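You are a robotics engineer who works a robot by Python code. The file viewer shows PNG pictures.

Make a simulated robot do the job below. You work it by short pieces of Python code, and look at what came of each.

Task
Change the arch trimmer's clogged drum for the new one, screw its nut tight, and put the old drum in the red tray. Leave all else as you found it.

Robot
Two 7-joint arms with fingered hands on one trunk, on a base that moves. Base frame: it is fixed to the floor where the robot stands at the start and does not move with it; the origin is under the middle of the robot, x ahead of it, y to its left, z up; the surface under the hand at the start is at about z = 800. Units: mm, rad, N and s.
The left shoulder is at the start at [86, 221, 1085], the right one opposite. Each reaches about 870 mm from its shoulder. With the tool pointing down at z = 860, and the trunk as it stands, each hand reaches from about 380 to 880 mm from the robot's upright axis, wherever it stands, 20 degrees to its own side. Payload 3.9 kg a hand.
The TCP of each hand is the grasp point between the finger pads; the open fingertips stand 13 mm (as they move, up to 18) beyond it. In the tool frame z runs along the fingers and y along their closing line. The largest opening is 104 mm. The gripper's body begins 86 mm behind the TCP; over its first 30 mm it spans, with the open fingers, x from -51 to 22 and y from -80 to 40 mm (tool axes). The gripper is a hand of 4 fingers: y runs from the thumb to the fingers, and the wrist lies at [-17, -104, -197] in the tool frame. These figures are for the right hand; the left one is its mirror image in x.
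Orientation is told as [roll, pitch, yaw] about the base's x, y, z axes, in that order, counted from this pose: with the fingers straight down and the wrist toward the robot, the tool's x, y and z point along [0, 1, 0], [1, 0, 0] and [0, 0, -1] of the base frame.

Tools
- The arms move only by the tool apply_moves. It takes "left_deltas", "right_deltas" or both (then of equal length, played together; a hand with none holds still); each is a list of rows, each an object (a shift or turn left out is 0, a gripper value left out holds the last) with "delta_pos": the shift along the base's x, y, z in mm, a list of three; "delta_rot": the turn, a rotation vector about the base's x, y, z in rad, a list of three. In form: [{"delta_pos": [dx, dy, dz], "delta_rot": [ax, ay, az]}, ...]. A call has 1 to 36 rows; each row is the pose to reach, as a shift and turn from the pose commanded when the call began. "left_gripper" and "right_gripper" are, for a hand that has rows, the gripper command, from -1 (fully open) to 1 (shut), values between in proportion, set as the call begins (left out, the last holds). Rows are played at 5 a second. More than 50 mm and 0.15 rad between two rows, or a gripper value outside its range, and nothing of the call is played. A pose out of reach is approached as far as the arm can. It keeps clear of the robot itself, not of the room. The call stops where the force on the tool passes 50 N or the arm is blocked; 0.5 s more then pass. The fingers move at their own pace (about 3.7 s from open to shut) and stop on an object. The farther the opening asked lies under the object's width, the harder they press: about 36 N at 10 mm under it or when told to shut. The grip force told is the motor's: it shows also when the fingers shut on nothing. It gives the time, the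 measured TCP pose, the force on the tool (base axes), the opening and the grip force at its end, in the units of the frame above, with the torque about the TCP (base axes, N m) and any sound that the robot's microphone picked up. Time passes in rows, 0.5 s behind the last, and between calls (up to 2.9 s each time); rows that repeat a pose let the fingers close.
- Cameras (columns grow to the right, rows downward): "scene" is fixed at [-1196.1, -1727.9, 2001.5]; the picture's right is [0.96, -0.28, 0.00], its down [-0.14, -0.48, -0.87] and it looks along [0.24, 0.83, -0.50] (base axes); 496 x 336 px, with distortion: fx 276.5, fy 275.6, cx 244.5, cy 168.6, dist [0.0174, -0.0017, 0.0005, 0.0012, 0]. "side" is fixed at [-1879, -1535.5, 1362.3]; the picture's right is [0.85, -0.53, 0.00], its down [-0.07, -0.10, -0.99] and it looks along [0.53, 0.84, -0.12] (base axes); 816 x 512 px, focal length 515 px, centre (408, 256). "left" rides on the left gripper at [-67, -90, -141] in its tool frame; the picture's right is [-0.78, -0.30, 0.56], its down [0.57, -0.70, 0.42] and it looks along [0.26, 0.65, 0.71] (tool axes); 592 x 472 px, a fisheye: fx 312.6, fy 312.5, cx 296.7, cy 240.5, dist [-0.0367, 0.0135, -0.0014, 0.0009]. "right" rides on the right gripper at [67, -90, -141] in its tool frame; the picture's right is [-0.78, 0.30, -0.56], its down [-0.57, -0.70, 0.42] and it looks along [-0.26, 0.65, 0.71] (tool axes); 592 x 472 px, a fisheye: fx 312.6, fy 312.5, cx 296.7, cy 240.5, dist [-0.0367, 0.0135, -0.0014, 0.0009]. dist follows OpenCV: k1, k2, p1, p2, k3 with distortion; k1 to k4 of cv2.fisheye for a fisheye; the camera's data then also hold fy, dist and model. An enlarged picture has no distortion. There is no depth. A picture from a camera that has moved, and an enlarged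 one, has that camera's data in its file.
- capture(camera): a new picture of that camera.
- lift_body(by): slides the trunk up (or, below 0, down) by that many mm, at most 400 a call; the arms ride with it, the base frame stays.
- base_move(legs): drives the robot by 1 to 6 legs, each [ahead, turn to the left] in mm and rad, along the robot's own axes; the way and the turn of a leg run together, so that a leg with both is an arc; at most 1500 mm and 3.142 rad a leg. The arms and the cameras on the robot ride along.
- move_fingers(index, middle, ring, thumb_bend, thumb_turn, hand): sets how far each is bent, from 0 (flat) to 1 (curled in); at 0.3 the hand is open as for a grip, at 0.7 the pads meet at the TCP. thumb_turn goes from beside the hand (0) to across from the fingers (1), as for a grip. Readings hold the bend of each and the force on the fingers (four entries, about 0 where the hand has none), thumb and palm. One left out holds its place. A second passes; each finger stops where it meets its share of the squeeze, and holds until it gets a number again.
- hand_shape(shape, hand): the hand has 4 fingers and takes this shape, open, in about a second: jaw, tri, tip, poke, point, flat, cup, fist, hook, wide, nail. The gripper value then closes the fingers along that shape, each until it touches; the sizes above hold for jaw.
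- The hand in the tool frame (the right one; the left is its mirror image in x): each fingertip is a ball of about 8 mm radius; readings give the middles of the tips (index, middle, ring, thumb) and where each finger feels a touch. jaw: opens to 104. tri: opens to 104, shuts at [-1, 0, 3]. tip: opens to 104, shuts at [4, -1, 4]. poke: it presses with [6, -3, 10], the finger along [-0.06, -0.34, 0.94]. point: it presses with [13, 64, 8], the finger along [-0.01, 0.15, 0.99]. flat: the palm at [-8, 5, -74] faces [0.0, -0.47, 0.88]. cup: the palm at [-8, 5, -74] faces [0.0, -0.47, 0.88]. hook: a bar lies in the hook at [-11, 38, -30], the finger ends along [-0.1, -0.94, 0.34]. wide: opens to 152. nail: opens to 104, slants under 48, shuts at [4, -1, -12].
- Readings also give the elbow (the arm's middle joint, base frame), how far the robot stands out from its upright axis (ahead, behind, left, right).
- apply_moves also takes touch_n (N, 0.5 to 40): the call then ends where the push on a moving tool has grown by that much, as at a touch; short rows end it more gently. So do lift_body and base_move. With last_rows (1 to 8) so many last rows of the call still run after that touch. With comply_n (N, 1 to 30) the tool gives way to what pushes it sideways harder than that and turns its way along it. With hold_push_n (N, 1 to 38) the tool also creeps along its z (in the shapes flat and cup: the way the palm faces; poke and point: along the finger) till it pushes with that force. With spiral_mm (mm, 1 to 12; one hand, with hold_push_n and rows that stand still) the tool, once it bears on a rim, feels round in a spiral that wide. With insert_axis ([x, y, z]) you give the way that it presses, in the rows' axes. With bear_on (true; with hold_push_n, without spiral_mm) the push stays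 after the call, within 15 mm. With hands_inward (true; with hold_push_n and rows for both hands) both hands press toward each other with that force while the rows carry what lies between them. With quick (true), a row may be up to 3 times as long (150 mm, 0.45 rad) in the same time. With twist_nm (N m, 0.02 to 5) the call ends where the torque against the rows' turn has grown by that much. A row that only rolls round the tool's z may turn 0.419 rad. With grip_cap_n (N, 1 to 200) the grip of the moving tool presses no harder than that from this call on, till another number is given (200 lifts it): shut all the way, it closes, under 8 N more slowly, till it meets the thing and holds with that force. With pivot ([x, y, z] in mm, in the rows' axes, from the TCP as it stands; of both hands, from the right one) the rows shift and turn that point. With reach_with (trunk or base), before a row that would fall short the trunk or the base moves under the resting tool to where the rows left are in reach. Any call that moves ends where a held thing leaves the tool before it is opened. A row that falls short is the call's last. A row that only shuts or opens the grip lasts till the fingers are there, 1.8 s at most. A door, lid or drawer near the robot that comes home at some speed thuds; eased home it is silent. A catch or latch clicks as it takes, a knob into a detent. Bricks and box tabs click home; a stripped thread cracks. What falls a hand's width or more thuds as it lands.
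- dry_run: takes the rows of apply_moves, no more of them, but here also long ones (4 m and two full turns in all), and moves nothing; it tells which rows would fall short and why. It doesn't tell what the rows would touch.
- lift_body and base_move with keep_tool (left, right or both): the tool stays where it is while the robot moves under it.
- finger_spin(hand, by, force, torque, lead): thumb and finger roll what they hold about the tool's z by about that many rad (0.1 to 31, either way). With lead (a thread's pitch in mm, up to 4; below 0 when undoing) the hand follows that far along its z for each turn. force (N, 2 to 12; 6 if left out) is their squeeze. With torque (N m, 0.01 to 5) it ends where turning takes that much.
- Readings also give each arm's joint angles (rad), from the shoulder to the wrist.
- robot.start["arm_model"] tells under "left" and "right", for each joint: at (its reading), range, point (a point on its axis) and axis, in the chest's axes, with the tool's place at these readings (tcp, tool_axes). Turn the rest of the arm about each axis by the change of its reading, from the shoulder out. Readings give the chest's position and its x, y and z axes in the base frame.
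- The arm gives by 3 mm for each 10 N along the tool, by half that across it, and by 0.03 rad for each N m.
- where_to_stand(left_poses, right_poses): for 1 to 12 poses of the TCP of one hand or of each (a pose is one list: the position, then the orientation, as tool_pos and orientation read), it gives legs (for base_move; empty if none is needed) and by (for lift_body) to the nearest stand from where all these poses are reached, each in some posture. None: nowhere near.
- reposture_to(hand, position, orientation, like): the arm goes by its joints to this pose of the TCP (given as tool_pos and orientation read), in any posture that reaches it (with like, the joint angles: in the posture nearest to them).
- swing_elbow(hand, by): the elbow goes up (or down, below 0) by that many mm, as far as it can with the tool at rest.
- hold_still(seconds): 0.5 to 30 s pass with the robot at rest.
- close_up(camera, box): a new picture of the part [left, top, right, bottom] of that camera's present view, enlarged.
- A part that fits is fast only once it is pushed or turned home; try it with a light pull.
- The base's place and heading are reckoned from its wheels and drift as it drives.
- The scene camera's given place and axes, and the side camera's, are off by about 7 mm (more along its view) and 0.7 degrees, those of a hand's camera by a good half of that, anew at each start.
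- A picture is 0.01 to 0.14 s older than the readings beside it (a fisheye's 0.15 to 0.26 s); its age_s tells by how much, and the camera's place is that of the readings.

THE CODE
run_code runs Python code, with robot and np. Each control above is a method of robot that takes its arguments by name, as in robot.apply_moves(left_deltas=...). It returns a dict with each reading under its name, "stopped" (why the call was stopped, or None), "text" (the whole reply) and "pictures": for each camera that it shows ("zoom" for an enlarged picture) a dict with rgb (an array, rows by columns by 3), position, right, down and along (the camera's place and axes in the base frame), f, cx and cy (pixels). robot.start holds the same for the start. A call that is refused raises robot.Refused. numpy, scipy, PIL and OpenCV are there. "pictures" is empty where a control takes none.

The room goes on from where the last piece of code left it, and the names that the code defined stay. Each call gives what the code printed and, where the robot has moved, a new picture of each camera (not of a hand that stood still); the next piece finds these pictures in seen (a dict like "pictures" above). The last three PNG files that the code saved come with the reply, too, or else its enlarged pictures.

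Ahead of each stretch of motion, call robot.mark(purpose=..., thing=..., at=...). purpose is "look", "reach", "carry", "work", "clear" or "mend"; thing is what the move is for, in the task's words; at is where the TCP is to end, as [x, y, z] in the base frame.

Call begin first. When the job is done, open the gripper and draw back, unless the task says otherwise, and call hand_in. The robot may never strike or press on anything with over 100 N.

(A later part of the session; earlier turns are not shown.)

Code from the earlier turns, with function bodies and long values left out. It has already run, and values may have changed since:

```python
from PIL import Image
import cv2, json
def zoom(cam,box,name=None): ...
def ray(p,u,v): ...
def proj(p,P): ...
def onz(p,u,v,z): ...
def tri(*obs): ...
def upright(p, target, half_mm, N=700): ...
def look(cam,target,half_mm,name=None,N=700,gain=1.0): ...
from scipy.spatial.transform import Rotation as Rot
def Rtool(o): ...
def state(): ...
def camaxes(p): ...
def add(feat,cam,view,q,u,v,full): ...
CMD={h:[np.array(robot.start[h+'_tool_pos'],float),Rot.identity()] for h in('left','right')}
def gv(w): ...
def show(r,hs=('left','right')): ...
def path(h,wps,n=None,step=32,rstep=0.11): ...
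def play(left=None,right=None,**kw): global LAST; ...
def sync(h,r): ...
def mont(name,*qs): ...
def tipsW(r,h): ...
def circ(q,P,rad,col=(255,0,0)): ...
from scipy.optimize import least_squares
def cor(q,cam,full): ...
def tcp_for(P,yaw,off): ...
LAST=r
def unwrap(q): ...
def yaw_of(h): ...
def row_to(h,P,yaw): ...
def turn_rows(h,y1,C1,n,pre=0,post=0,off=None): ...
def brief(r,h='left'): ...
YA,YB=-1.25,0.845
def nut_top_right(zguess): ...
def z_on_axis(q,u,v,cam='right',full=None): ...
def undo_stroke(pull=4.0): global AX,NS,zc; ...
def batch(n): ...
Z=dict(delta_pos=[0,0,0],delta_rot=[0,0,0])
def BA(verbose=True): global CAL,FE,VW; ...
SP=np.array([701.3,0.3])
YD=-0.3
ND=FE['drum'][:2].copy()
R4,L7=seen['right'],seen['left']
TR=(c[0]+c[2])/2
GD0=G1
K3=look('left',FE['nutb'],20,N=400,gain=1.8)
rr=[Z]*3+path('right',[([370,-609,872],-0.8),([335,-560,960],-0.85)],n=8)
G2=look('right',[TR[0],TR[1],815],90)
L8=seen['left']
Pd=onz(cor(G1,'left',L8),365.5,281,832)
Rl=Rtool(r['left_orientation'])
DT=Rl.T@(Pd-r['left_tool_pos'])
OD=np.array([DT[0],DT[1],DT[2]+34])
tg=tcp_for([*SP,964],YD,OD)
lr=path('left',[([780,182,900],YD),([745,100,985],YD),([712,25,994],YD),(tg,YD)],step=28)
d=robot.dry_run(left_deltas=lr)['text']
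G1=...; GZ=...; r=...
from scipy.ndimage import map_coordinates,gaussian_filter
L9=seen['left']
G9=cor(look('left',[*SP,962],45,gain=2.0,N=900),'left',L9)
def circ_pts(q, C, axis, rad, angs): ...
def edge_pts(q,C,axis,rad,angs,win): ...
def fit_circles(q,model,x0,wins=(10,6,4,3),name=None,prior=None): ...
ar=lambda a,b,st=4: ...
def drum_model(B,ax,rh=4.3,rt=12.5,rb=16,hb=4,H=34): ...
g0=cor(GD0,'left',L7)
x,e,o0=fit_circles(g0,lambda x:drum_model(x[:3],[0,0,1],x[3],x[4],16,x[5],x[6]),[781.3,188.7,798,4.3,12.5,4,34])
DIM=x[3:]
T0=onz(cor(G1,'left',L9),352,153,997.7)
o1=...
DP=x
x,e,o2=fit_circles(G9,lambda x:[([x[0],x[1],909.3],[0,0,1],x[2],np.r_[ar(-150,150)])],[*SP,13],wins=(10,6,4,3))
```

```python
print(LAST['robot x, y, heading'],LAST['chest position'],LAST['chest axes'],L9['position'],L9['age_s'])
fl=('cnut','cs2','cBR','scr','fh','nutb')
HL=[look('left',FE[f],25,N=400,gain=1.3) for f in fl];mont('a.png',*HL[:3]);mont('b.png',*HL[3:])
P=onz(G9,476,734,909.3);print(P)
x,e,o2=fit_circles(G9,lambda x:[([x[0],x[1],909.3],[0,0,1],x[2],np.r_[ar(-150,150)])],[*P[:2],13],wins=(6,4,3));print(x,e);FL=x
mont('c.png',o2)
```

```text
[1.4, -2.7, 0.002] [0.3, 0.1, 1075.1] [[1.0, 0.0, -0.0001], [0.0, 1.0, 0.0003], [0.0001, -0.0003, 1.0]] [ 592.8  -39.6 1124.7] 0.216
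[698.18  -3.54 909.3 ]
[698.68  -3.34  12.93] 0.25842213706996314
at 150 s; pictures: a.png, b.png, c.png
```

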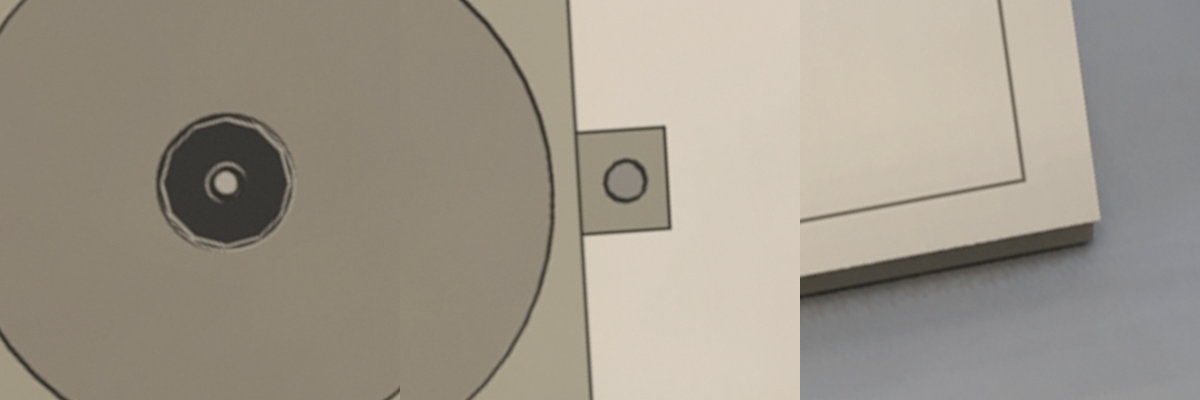

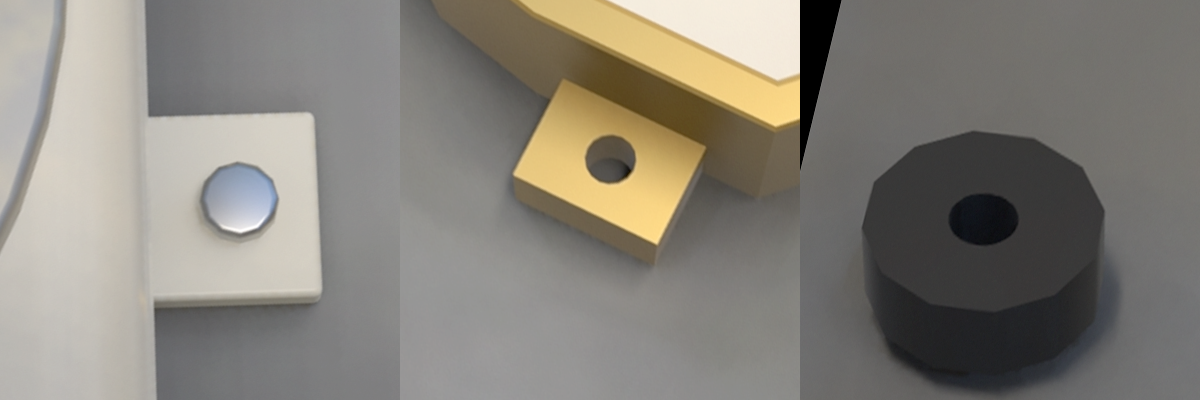

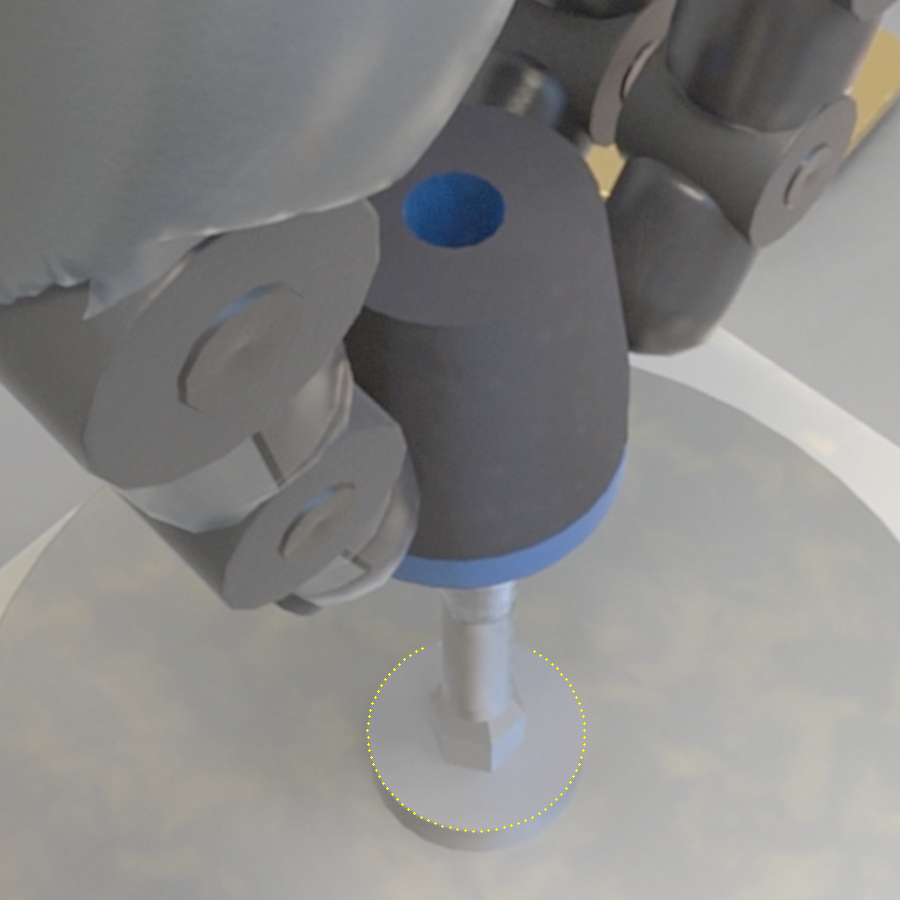

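```python
print(robot.capture(camera='left')['taken'])
def pnp(items,cam,full,tcp):
    rs=[(ray(cor(q,cam,full),*uv),P) for q,uv,P in items];tcp=np.array(tcp)
    def f(x):
        R=Rot.from_rotvec(x[3:]/1000);out=[]
        for (o,d),P in rs: out+=list(np.cross(R.apply(d),P-(tcp+R.apply(o-tcp)+x[:3]))/0.2)
        return np.r_[out,x[:3]/5,x[3:]/5]
    s=least_squares(f,np.zeros(6));print('res',np.linalg.norm(s.fun[:-6].reshape(-1,3),axis=1)*0.2);return s.x
items=[(q,uv,FE[f]) for f,q,uv in zip(fl,HL,[(226,182),(225.5,180),(224,180),(239.5,198),(210.5,159),(183.5,218.5)])]
X9=pnp(items,'left',L9,LAST['left_tool_pos']);print(X9)
def shift(q,x,tcp):
    R=Rot.from_rotvec(x[3:]/1000);q=dict(q);tcp=np.array(tcp);q['position']=tcp+R.apply(q['position']-tcp)+x[:3]
    for k in('right','down','along'): q[k]=R.apply(q[k])
    return q
g=shift(G9,X9,LAST['left_tool_pos'])
print('flange',onz(g,*proj(G9,[*FL[:2],909.3])[0],909.3))
uvb=proj(G9,DP[:3])[0]
for z in(963,964,965,966,967):print('drum bottom',onz(g,*uvb,z))
GZ2=zoom('side',[662,258,686,282]);print(np.abs(GZ2['rgb'].astype(int)-GZ['rgb']).mean())
im=Image.fromarray((255*(GZ2['rgb'][110:440,280:500]/255.)**0.6).astype(np.uint8)).resize((660,990),Image.BICUBIC);im.save('a.png')
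```

```text
res [0.03 0.12 0.13 0.08 0.01 0.05]
[ 2.29  3.62  0.05 -1.02 -0.57 -0.24]
flange [701.03   0.21 909.3 ]
drum bottom [703.68   3.77 963.  ]
drum bottom [703.02   3.53 964.  ]
drum bottom [702.35   3.3  965.  ]
drum bottom [701.69   3.07 966.  ]
drum bottom [701.03   2.83 967.  ]
0.8344168070874183
at 150 s; pictures: a.png
```

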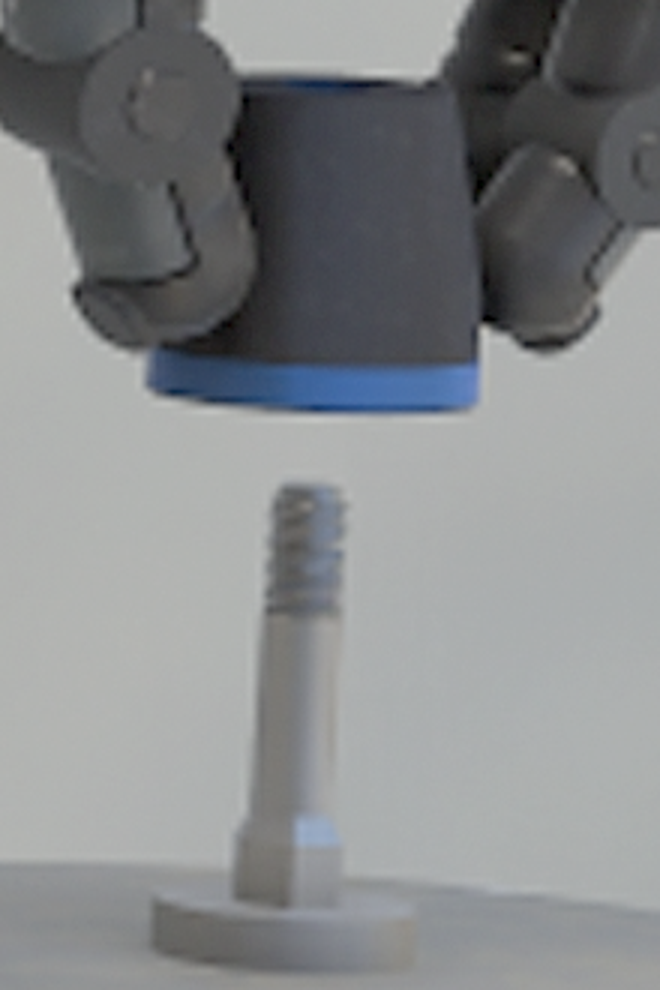

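```python
r=robot.hold_still(seconds=0.5);LAST=r;brief(r)
def meas_drum(zb,name='a.png'):
    full=robot.capture(camera='left')['pictures']['left']
    q=cor(look('left',[*SP,zb-3],45,gain=2.0,N=900),'left',full);print(full['position'])
    return q,full
G9,L9=meas_drum(965)
best=None
for dx,dy in[(0,0),(-1.3,-1.8),(-2.6,-3.6),(0,-1),(-1,0),(1,0),(0,1)]:
    x,e,o2=fit_circles(G9,lambda x:[([x[0],x[1],909.3],[0,0,1],x[2],np.r_[ar(-150,150)])],[SP[0]+dx,SP[1]+dy,13],wins=(10,6,4,3))
    if best is None or e<best[1]: best=(x,e,o2)
print(best[:2]);FL=best[0];mont('a.png',best[2])
GZ2=zoom('side',[662,258,686,282])
im=Image.fromarray((255*(GZ2['rgb'][110:440,280:500]/255.)**0.6).astype(np.uint8)).resize((660,990),Image.BICUBIC);im.save('b.png')
```

```text
150.3 None tcp [697.7, -0.0, 983.9] [-0.001, 0.003, -0.298] mid [696.57  -4.15 980.45] w 23.7 gf 14.2 F [-0.21, 0.03, -0.76] Tz -0.01 []
[ 593.1  -39.4 1124.5]
(array([700.32,  -1.07,  12.95]), 0.2639370803269079)
at 150 s; pictures: scene, side, a.png, b.png
```

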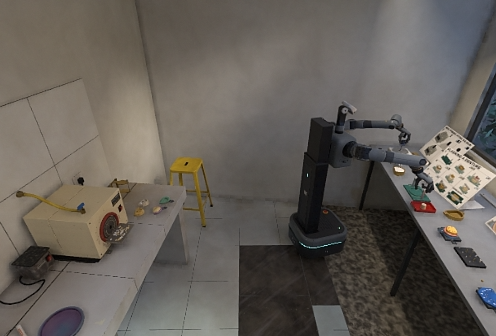

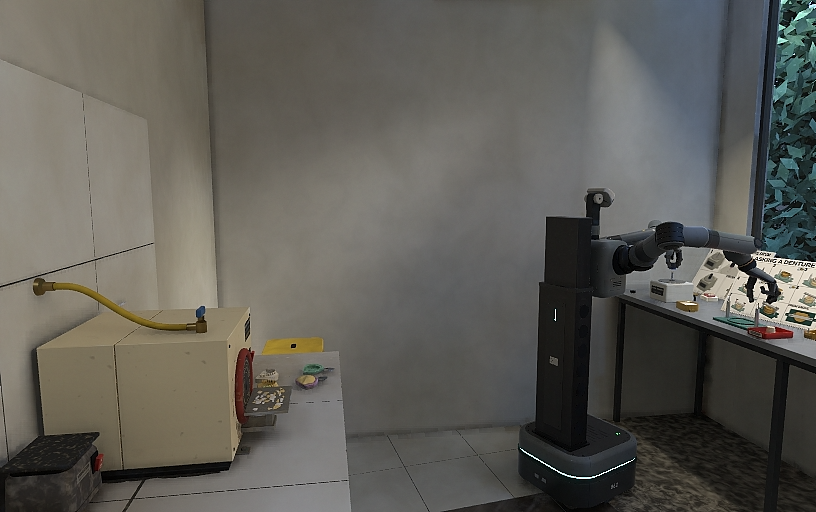

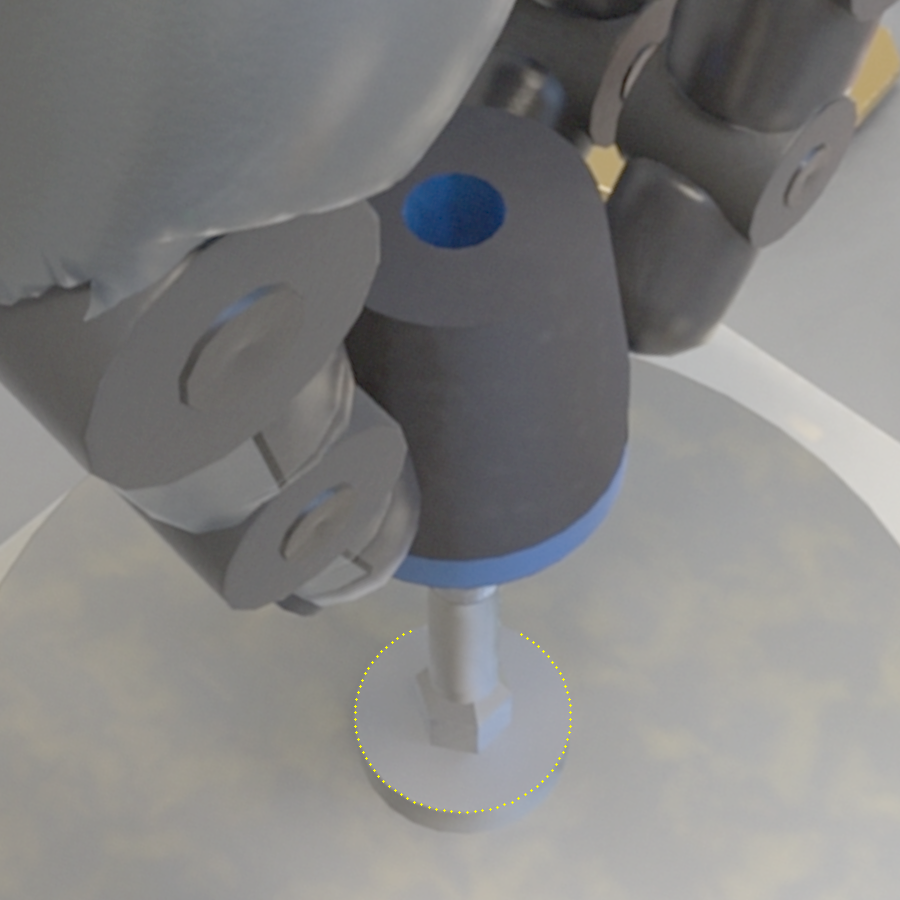

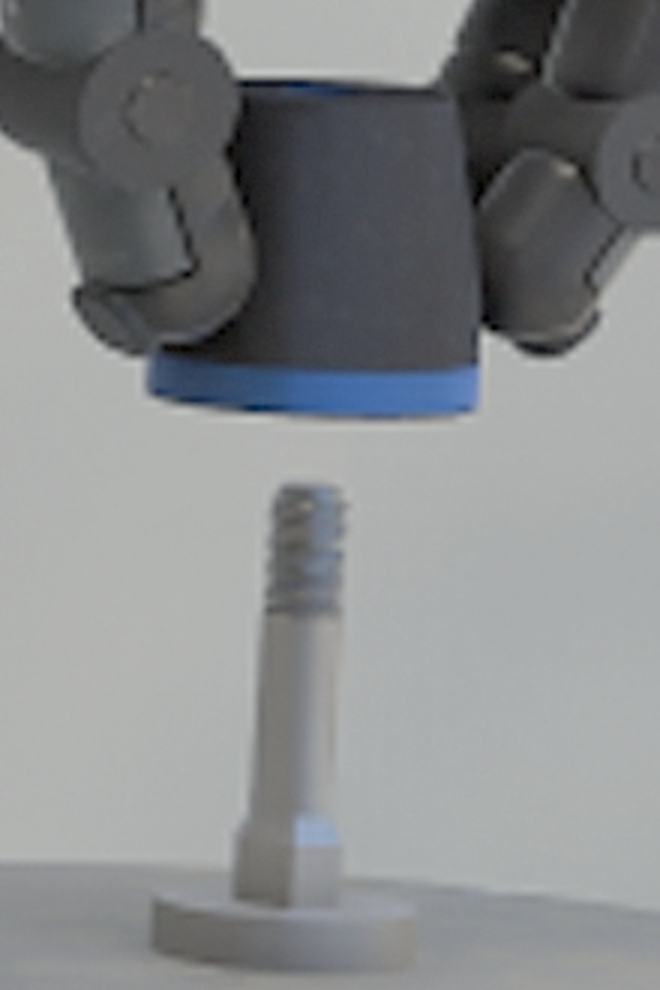

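```python
robot.mark(purpose='carry',thing='new drum',at=[697.6,-0.7,928.6])
ds=[3,6,8.5,10.5,12.5,15,18,22,26,30,34,38,42,45,47,49,51,53,54.5,56,57.5,59]
r=play(left=[dict(delta_pos=[0,-0.5,-d]) for d in ds],touch_n=5);show(r,['left'])
def side_crop(name='b.png'):
    z=zoom('side',[662,258,686,282])
    Image.fromarray((255*(z['rgb'][130:460,260:520]/255.)**0.6).astype(np.uint8)).resize((780,990),Image.BICUBIC).save(name)
G1=look('left',[*SP,930],45,'a.png',gain=1.6);side_crop()
```

```text
t 153.6 stopped stopped in row 14 (left hand): the force on the tool changed by as much as was asked; the commanded pose now lies on the row's line, as far along as the tool got
left
  tool_pos=[698.1, -1.2, 947.8]
  orientation=[-0.001, 0.001, -0.298]
  force=[1.5, 0.4, 1.5]
  wrist_torque=[0.01, -0.01, -0.01]
  grip_width=22.5
  finger_force=14.1
  fingertips=[[-8.5, 18.8, 4.1], [11.9, 19.4, 3.8], [29.2, -4.2, -64.4], [-0.2, -20.0, 2.5]]
  finger forces=[6.9, 5.9, 0.0, 0.0, 11.0, 0.1]
  joint angles=[1.316, 0.593, -0.981, 1.457, 0.951, -1.304, 0.778]
  elbow=[368.9, 290.4, 1056.0]
> left_touch: [[-6.2, 14.9, 4.9], [8.7, 14.0, 5.6], -, [0.4, -14.8, 4.0]]
> left joints allow a turn about the tool's z of: [1.222, -1.396]
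> stopped in row 14 (left hand): the force on the tool changed by as much as was asked; the commanded pose now lies on the row's line, as far along as the tool got
at 154 s; pictures: scene, left, side, a.png, b.png
```

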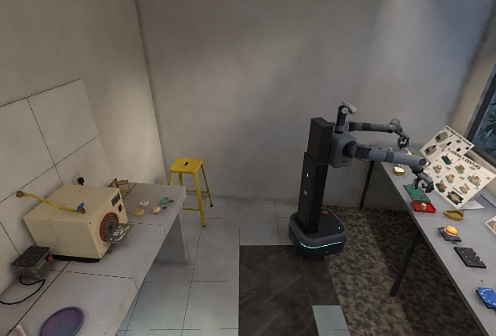

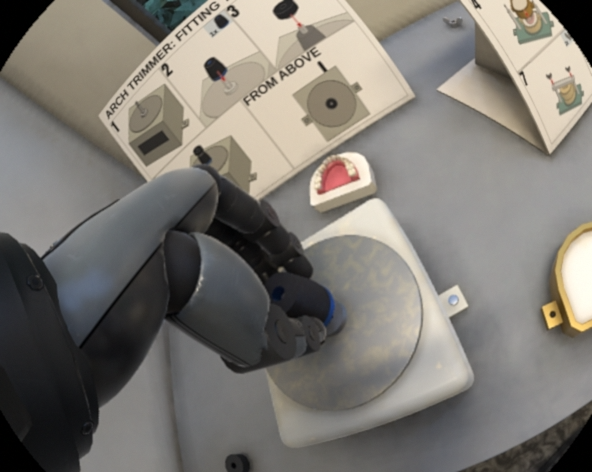

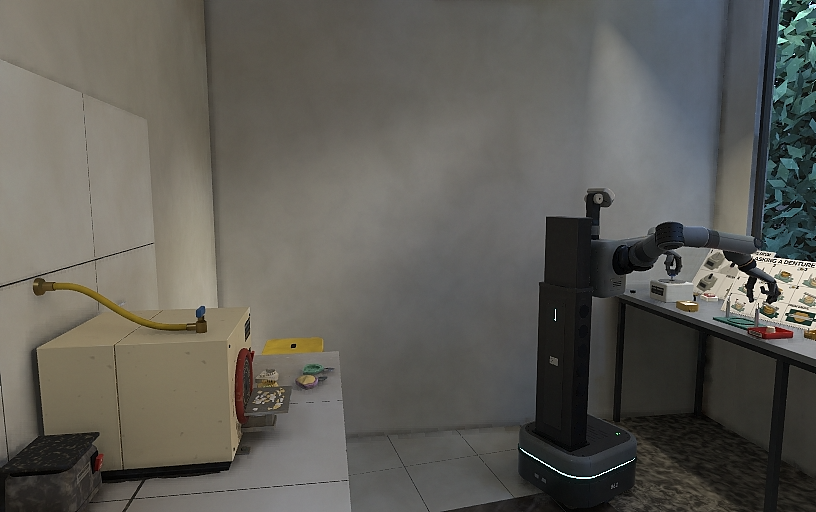

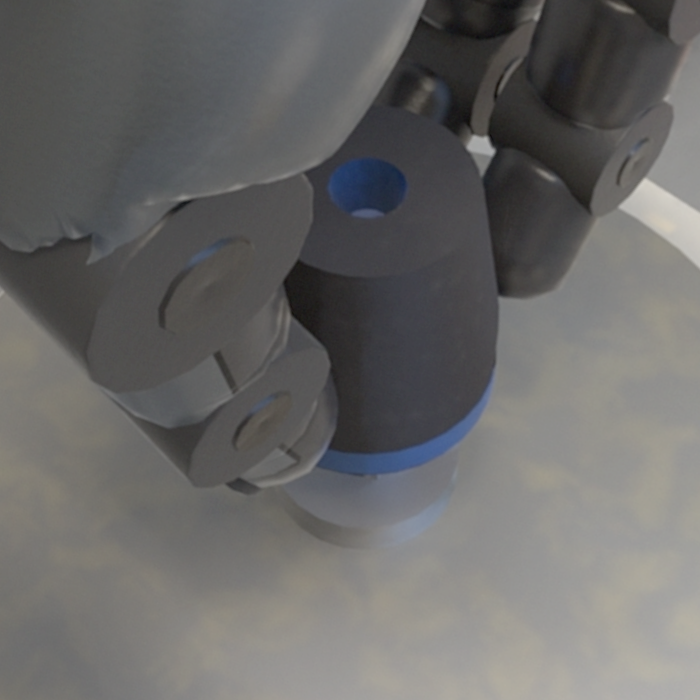

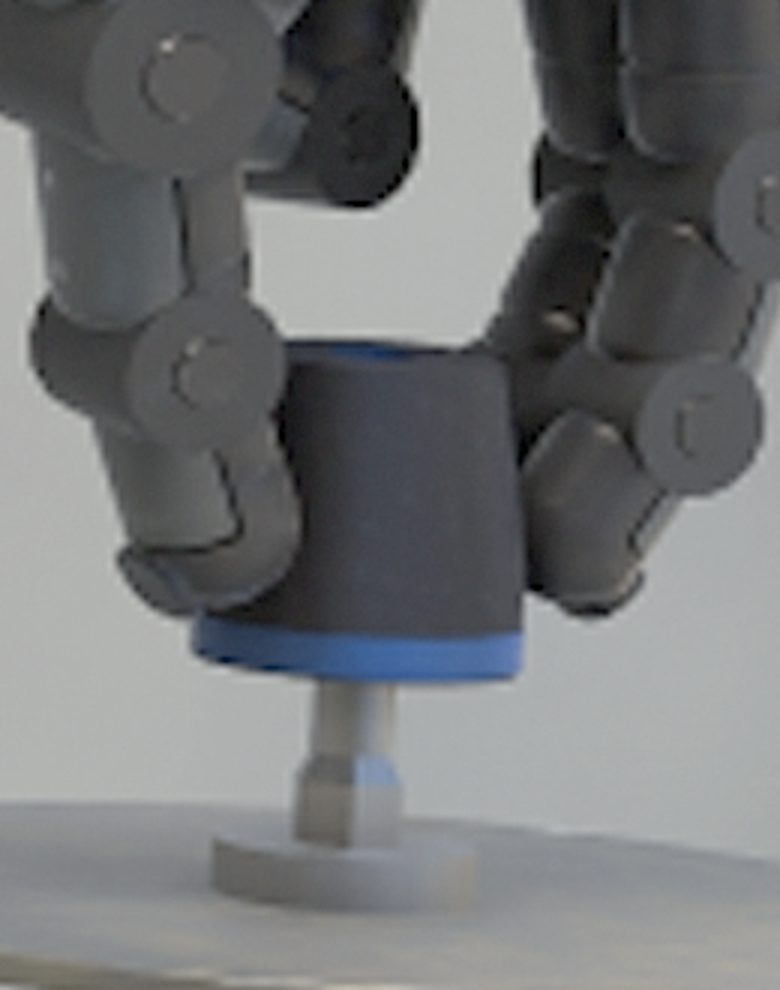

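```python
robot.mark(purpose='work',thing='new drum',at=[698.9,-0.8,928.6])
ds=[0,1,2.5,4.5,7,9,11,13,15,16.5,18,19.5,21,22.5]
tw=[0.03,0.07,0.08,0.05,0.02,0,0,0,0,0,0,0,0,0]
r=play(left=[dict(delta_pos=[0.8,0.3,-d],delta_rot=[0,0,a]) for d,a in zip(ds,tw)],touch_n=7);show(r,['left'])
G1=look('left',[*SP,930],45,'a.png',gain=1.6);side_crop()
```

```text
t 156.6 stopped None
left
  tool_pos=[699.5, -0.8, 928.4]
  orientation=[0.001, 0.001, -0.3]
  force=[-0.2, 0.3, 3.5]
  wrist_torque=[0.03, -0.02, 0.01]
  grip_width=22.6
  finger_force=14.4
  fingertips=[[-8.5, 18.8, 4.1], [10.9, 17.2, 3.5], [29.2, -4.2, -64.4], [-0.2, -20.0, 2.5]]
  finger forces=[6.5, 7.1, 0.0, 0.0, 12.2, 0.0]
  joint angles=[1.283, 0.586, -0.993, 1.456, 0.922, -1.276, 0.782]
  elbow=[366.1, 292.3, 1044.0]
> left_touch: [[-6.7, 15.1, 4.1], [8.3, 15.0, 7.4], -, [0.0, -14.0, 5.4]]
> left joints allow a turn about the tool's z of: [1.222, -1.396]
at 157 s; pictures: scene, left, side, a.png, b.png
```

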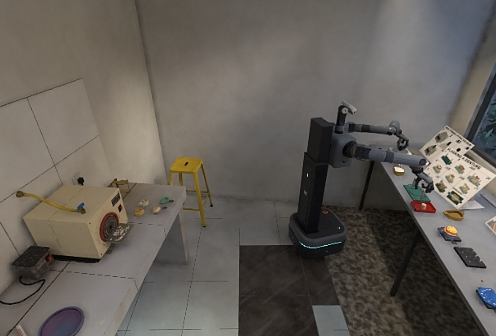

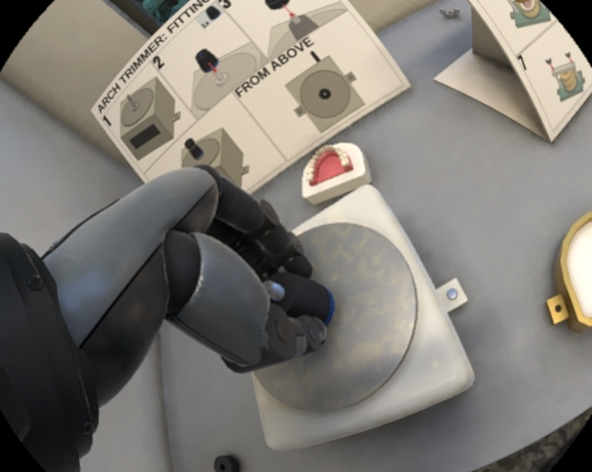

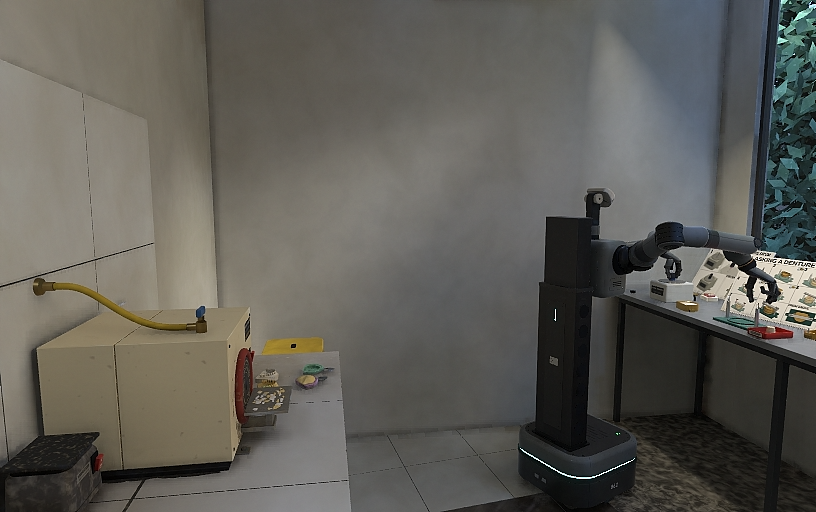

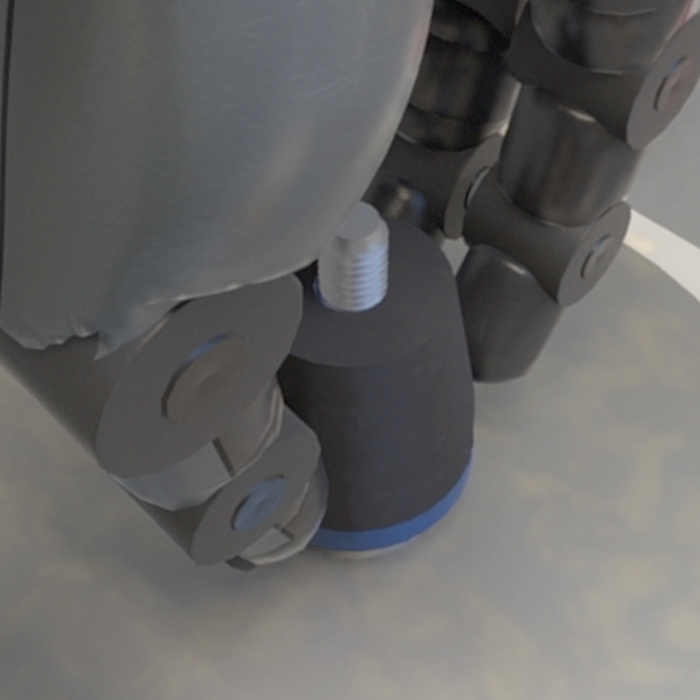

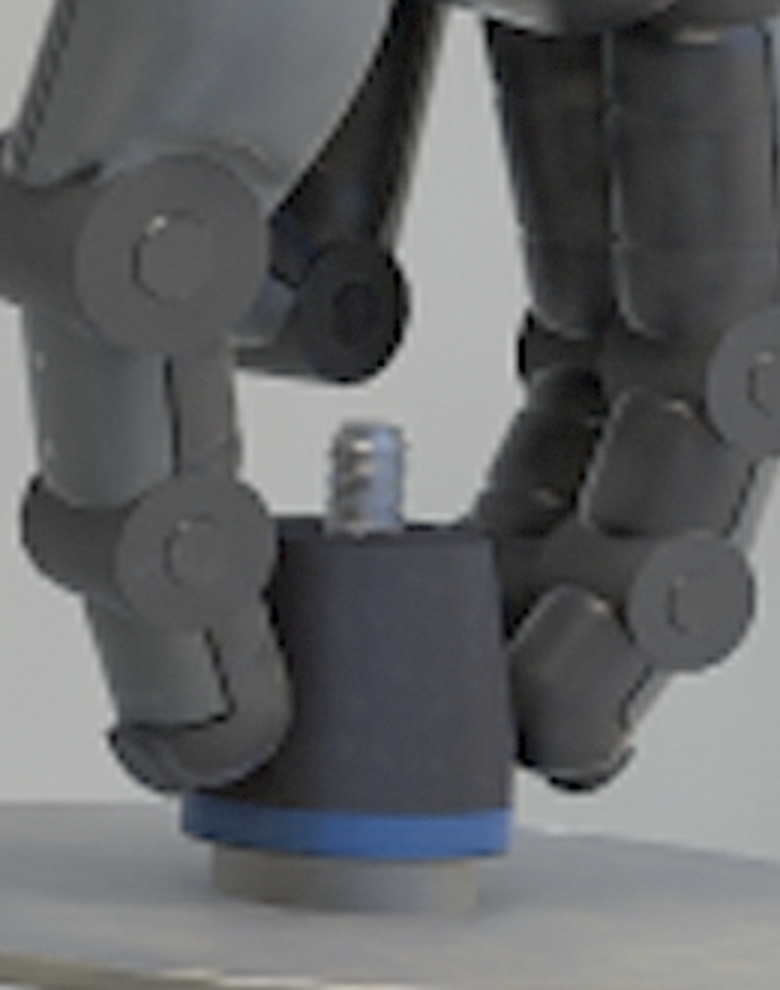

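```python
NB=FE['nutb'].copy();print(NB)
YP=-0.04
CMD['left'][0]=np.array([699.3,-0.8,926.8])
ON=np.array([1.2,0.3,3.7])
tg=tcp_for([NB[0],NB[1],809.6],YP,ON);print(tg)
robot.mark(purpose='clear',thing='new drum',at=[699,10,985])
lr=[Z]*3+path('left',[([699.3,0,972],YD),([699,45,990],-0.26),([699,150,960],-0.12),([tg[0],tg[1]-4,870],YP),([tg[0],tg[1],830],YP)],step=30)
lr+=[row_to('left',tg+[0,0,dz],YP) for dz in (7,2,0,0)]
d=robot.dry_run(left_deltas=lr)['text'];print(len(lr),d)
if d.startswith('every'):
    robot.mark(purpose='reach',thing='nut',at=tg.tolist())
    r=play(left=lr,left_gripper=gv(46));show(r,['left'])
    G1=look('left',NB,40,'a.png',gain=1.8);side_crop()
```

```text
[699.79 222.6  814.01]
[699.45 221.41 813.3 ]
23 every row is in reach
left fingertips at the last pose, as now bent (base frame): [[717.0, 212.0, 809.0], [717.0, 232.0, 809.0], [696.0, 252.0, 877.0], [679.0, 223.0, 810.0]]
t 163.3 stopped None
left
  tool_pos=[697.3, 221.5, 812.6]
  orientation=[-0.004, -0.002, -0.043]
  force=[-0.8, 0.0, 1.3]
  wrist_torque=[0.0, 0.04, 0.0]
  grip_width=46.1
  finger_force=0.1
  fingertips=[[-9.8, 29.9, 4.1], [11.2, 31.8, 4.4], [30.3, -7.0, -53.6], [-0.1, -32.2, 2.9]]
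  finger forces=[0.0, 0.1, 0.0, 0.1, 0.8, 0.1]
  joint angles=[0.881, 0.948, -0.906, 1.604, 0.808, -1.08, 0.813]
  elbow=[284.6, 412.9, 995.7]
> left_touch: [-, -, -, [-3.3, -35.4, 13.1]]
> left joints allow a turn about the tool's z of: [1.396, -1.92]
at 163 s; pictures: scene, left, side, a.png, b.png
```

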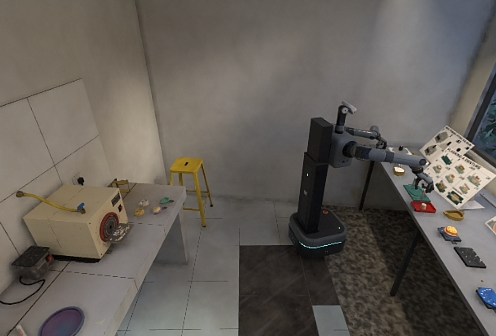

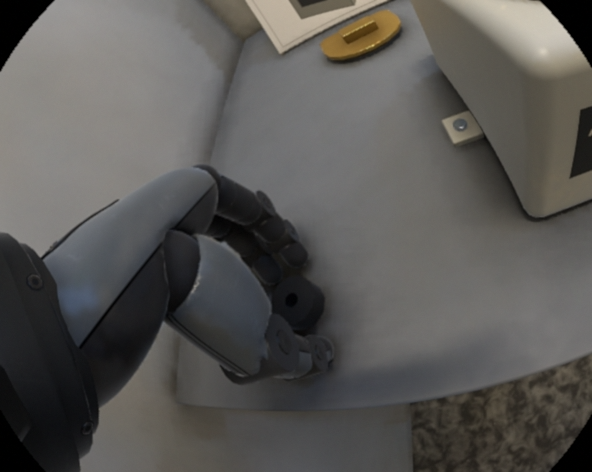

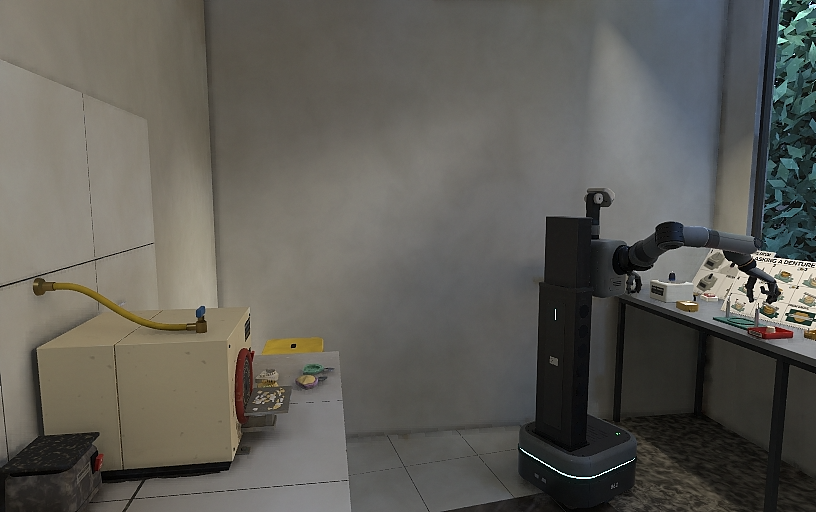

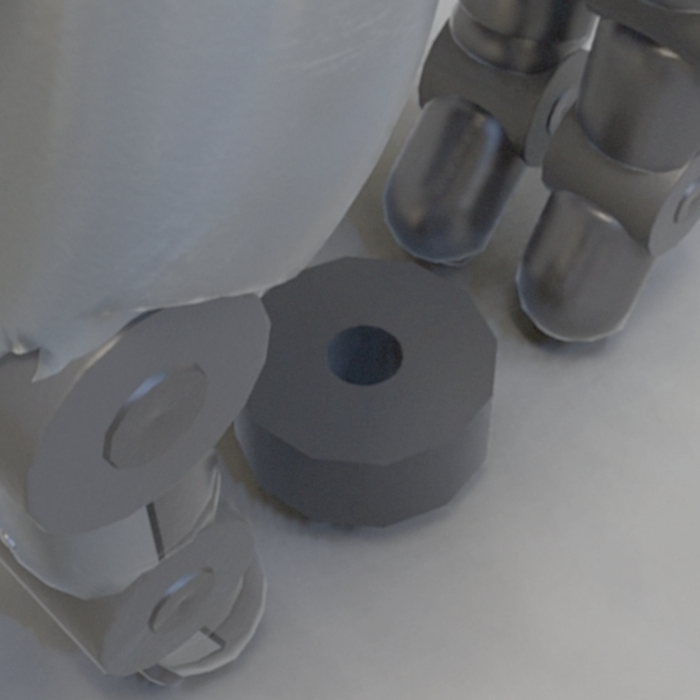

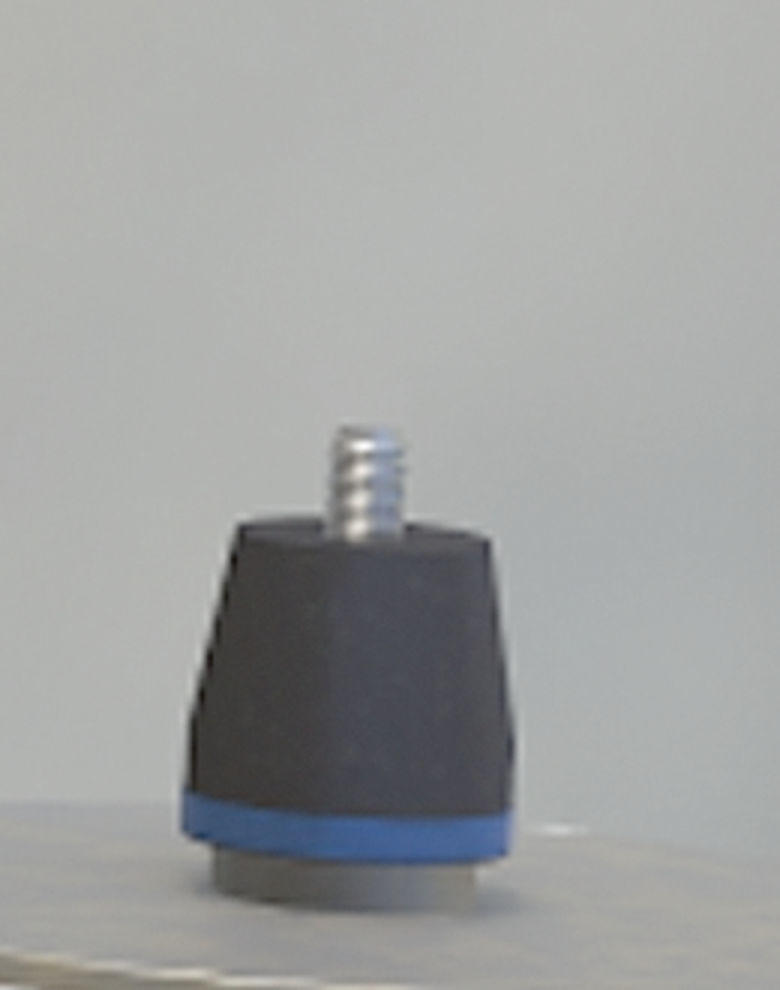

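```python
def in_tool(q,uv,zt,r,full):
    # point seen at uv whose tool z is zt
    R=Rtool(r['left_orientation']);p=np.array(r['left_tool_pos']);o,d=ray(cor(q,'left',full),*uv)
    o=R.T@(o-p);d=R.T@d;return o+d*(zt-o[2])/d[2],o
LA=seen['left'];c,o=in_tool(G1,(365,355),-2.9,r,LA);print(c,o)
dv=Rtool([0,0,YP])@np.array([c[0]-1.0,c[1]-0.3,0]);print(dv)
dv=np.clip(dv*0.7,-2,2)
r=play(left=[dict(delta_pos=[dv[0],dv[1],1.2])]*6,left_gripper=gv(16),grip_cap_n=10);show(r,['left'])
G1=look('left',NB,40,'a.png',gain=1.8)
```

```text
[-0.84  1.75 -2.9 ] [ -66.71  -87.11 -139.27]
[ 1.38 -1.9   0.  ]
t 165.0 stopped None
left
  tool_pos=[700.2, 220.2, 814.8]
  orientation=[-0.002, -0.002, -0.043]
  force=[0.5, -0.1, 0.2]
  wrist_torque=[0.0, -0.04, 0.0]
  grip_width=24.2
  finger_force=10.3
  fingertips=[[-8.6, 17.7, 4.0], [10.9, 19.5, 2.5], [29.8, -7.1, -62.0], [0.5, -19.5, 2.1]]
  finger forces=[4.6, 4.1, 0.0, 0.0, 8.5, 0.1]
  joint angles=[0.887, 0.944, -0.906, 1.6, 0.808, -1.082, 0.813]
  elbow=[287.5, 410.8, 994.0]
> left_mean force: [0.12, 0.14, -0.19]
> left_touch: [[-3.7, 15.2, 3.3], [7.3, 15.3, 3.0], -, [-0.8, -13.3, 1.6]]
> right_mean force: [-0.26, 0.05, 0.06]
> left joints allow a turn about the tool's z of: [1.396, -1.92]
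at 165 s; pictures: scene, left, side, a.png
```

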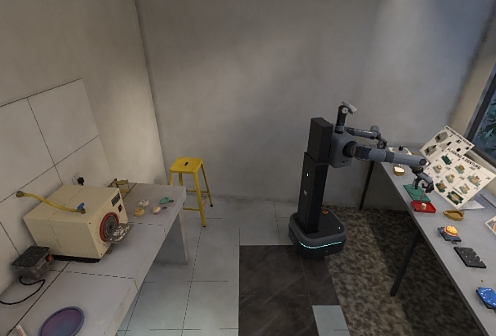

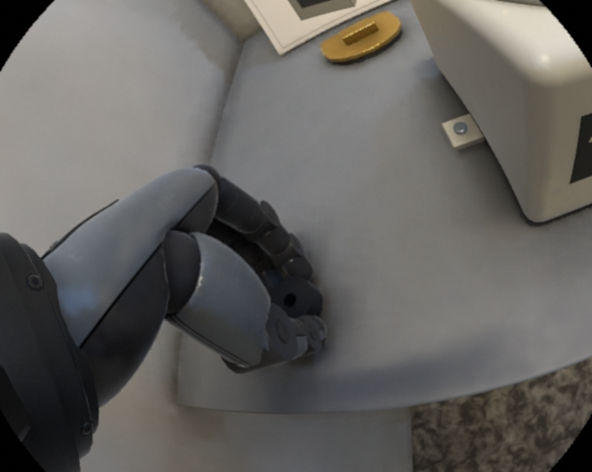

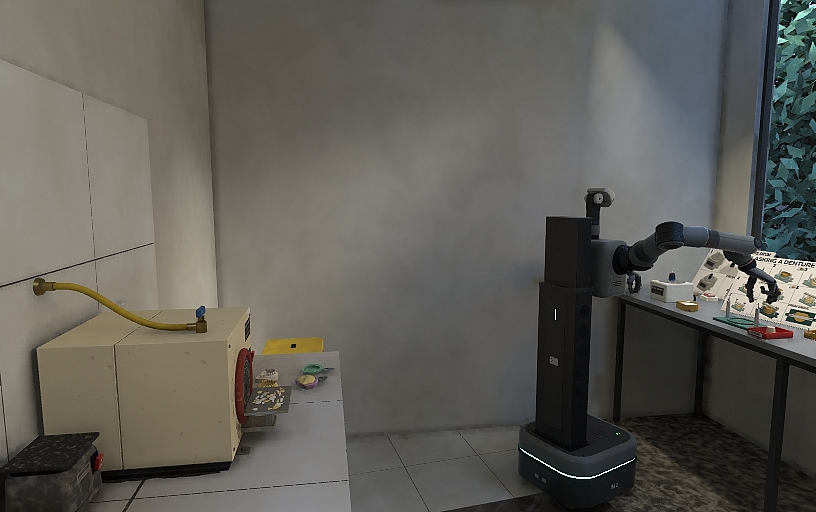

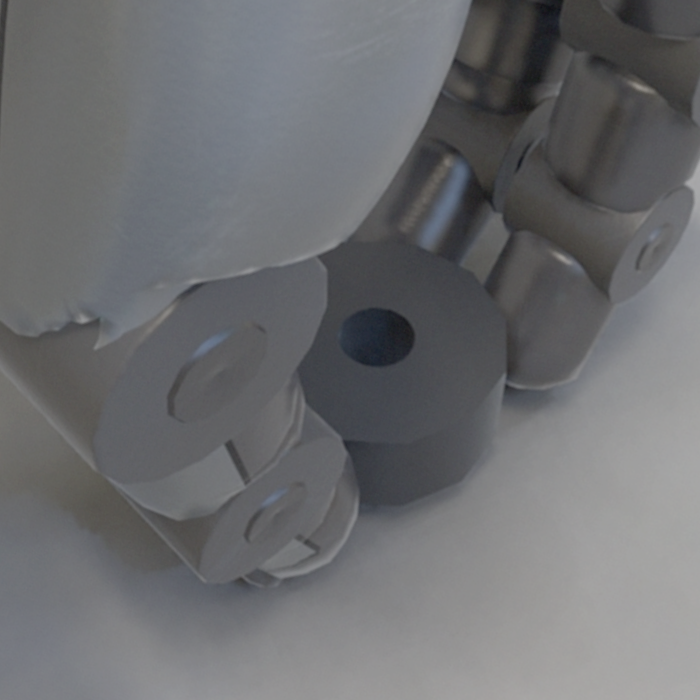

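```python
LB=seen['left'];c,o=in_tool(G1,(377.5,336.5),-1.7,r,LB);print(c)
ONB=np.array([c[0],c[1],14.3])
tg=tcp_for([*SP,962],YB,ONB);print(tg)
robot.mark(purpose='carry',thing='nut',at=[tg[0],tg[1],964])
lr=path('left',[([700,215,885],0.02),([700,140,968],0.35),([700,40,992],0.75),(tg+[0,0,3],YB)],step=30)
lr+=[row_to('left',tg,YB)]*3
d=robot.dry_run(left_deltas=lr)['text'];print(len(lr),d)
if d.startswith('every'):
    r=play(left=lr);show(r,['left'])
    LC=robot.capture(camera='left')['pictures']['left']
    GC=cor(look('left',[*SP,955],45,'a.png',gain=2.0,N=900),'left',LC);side_crop()
```

```text
[ 0.39  1.22 -1.7 ]
[700.79  -0.87 976.3 ]
18 every row is in reach
left fingertips at the last pose, as now bent (base frame): [[718.0, 8.0, 972.0], [704.0, 21.0, 973.0], [673.0, 14.0, 1038.0], [687.0, -15.0, 974.0]]
t 168.8 stopped None
left
  tool_pos=[700.7, 0.2, 975.0]
  orientation=[0.001, -0.001, 0.845]
  force=[-0.5, -0.5, 0.7]
  wrist_torque=[0.02, -0.01, -0.01]
  grip_width=24.2
  finger_force=9.5
  fingertips=[[-8.6, 17.7, 4.0], [10.9, 19.5, 2.5], [29.6, -4.6, -64.6], [0.5, -19.5, 2.1]]
  finger forces=[4.4, 4.1, 0.1, 0.0, 8.1, 0.0]
  joint angles=[1.532, 0.234, -1.038, 0.986, 0.742, -1.876, 1.703]
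  elbow=[378.6, 173.8, 1083.2]
> left_mean force: [0.46, -0.22, -0.31]
> left_touch: [[-4.0, 15.6, 3.6], [6.9, 15.0, 3.2], -, [-0.7, -12.6, 2.2]]
> right_mean force: [0.11, -0.02, 0.19]
> left joints allow a turn about the tool's z of: [2.269, -0.349]
at 169 s; pictures: scene, left, side, a.png, b.png
```

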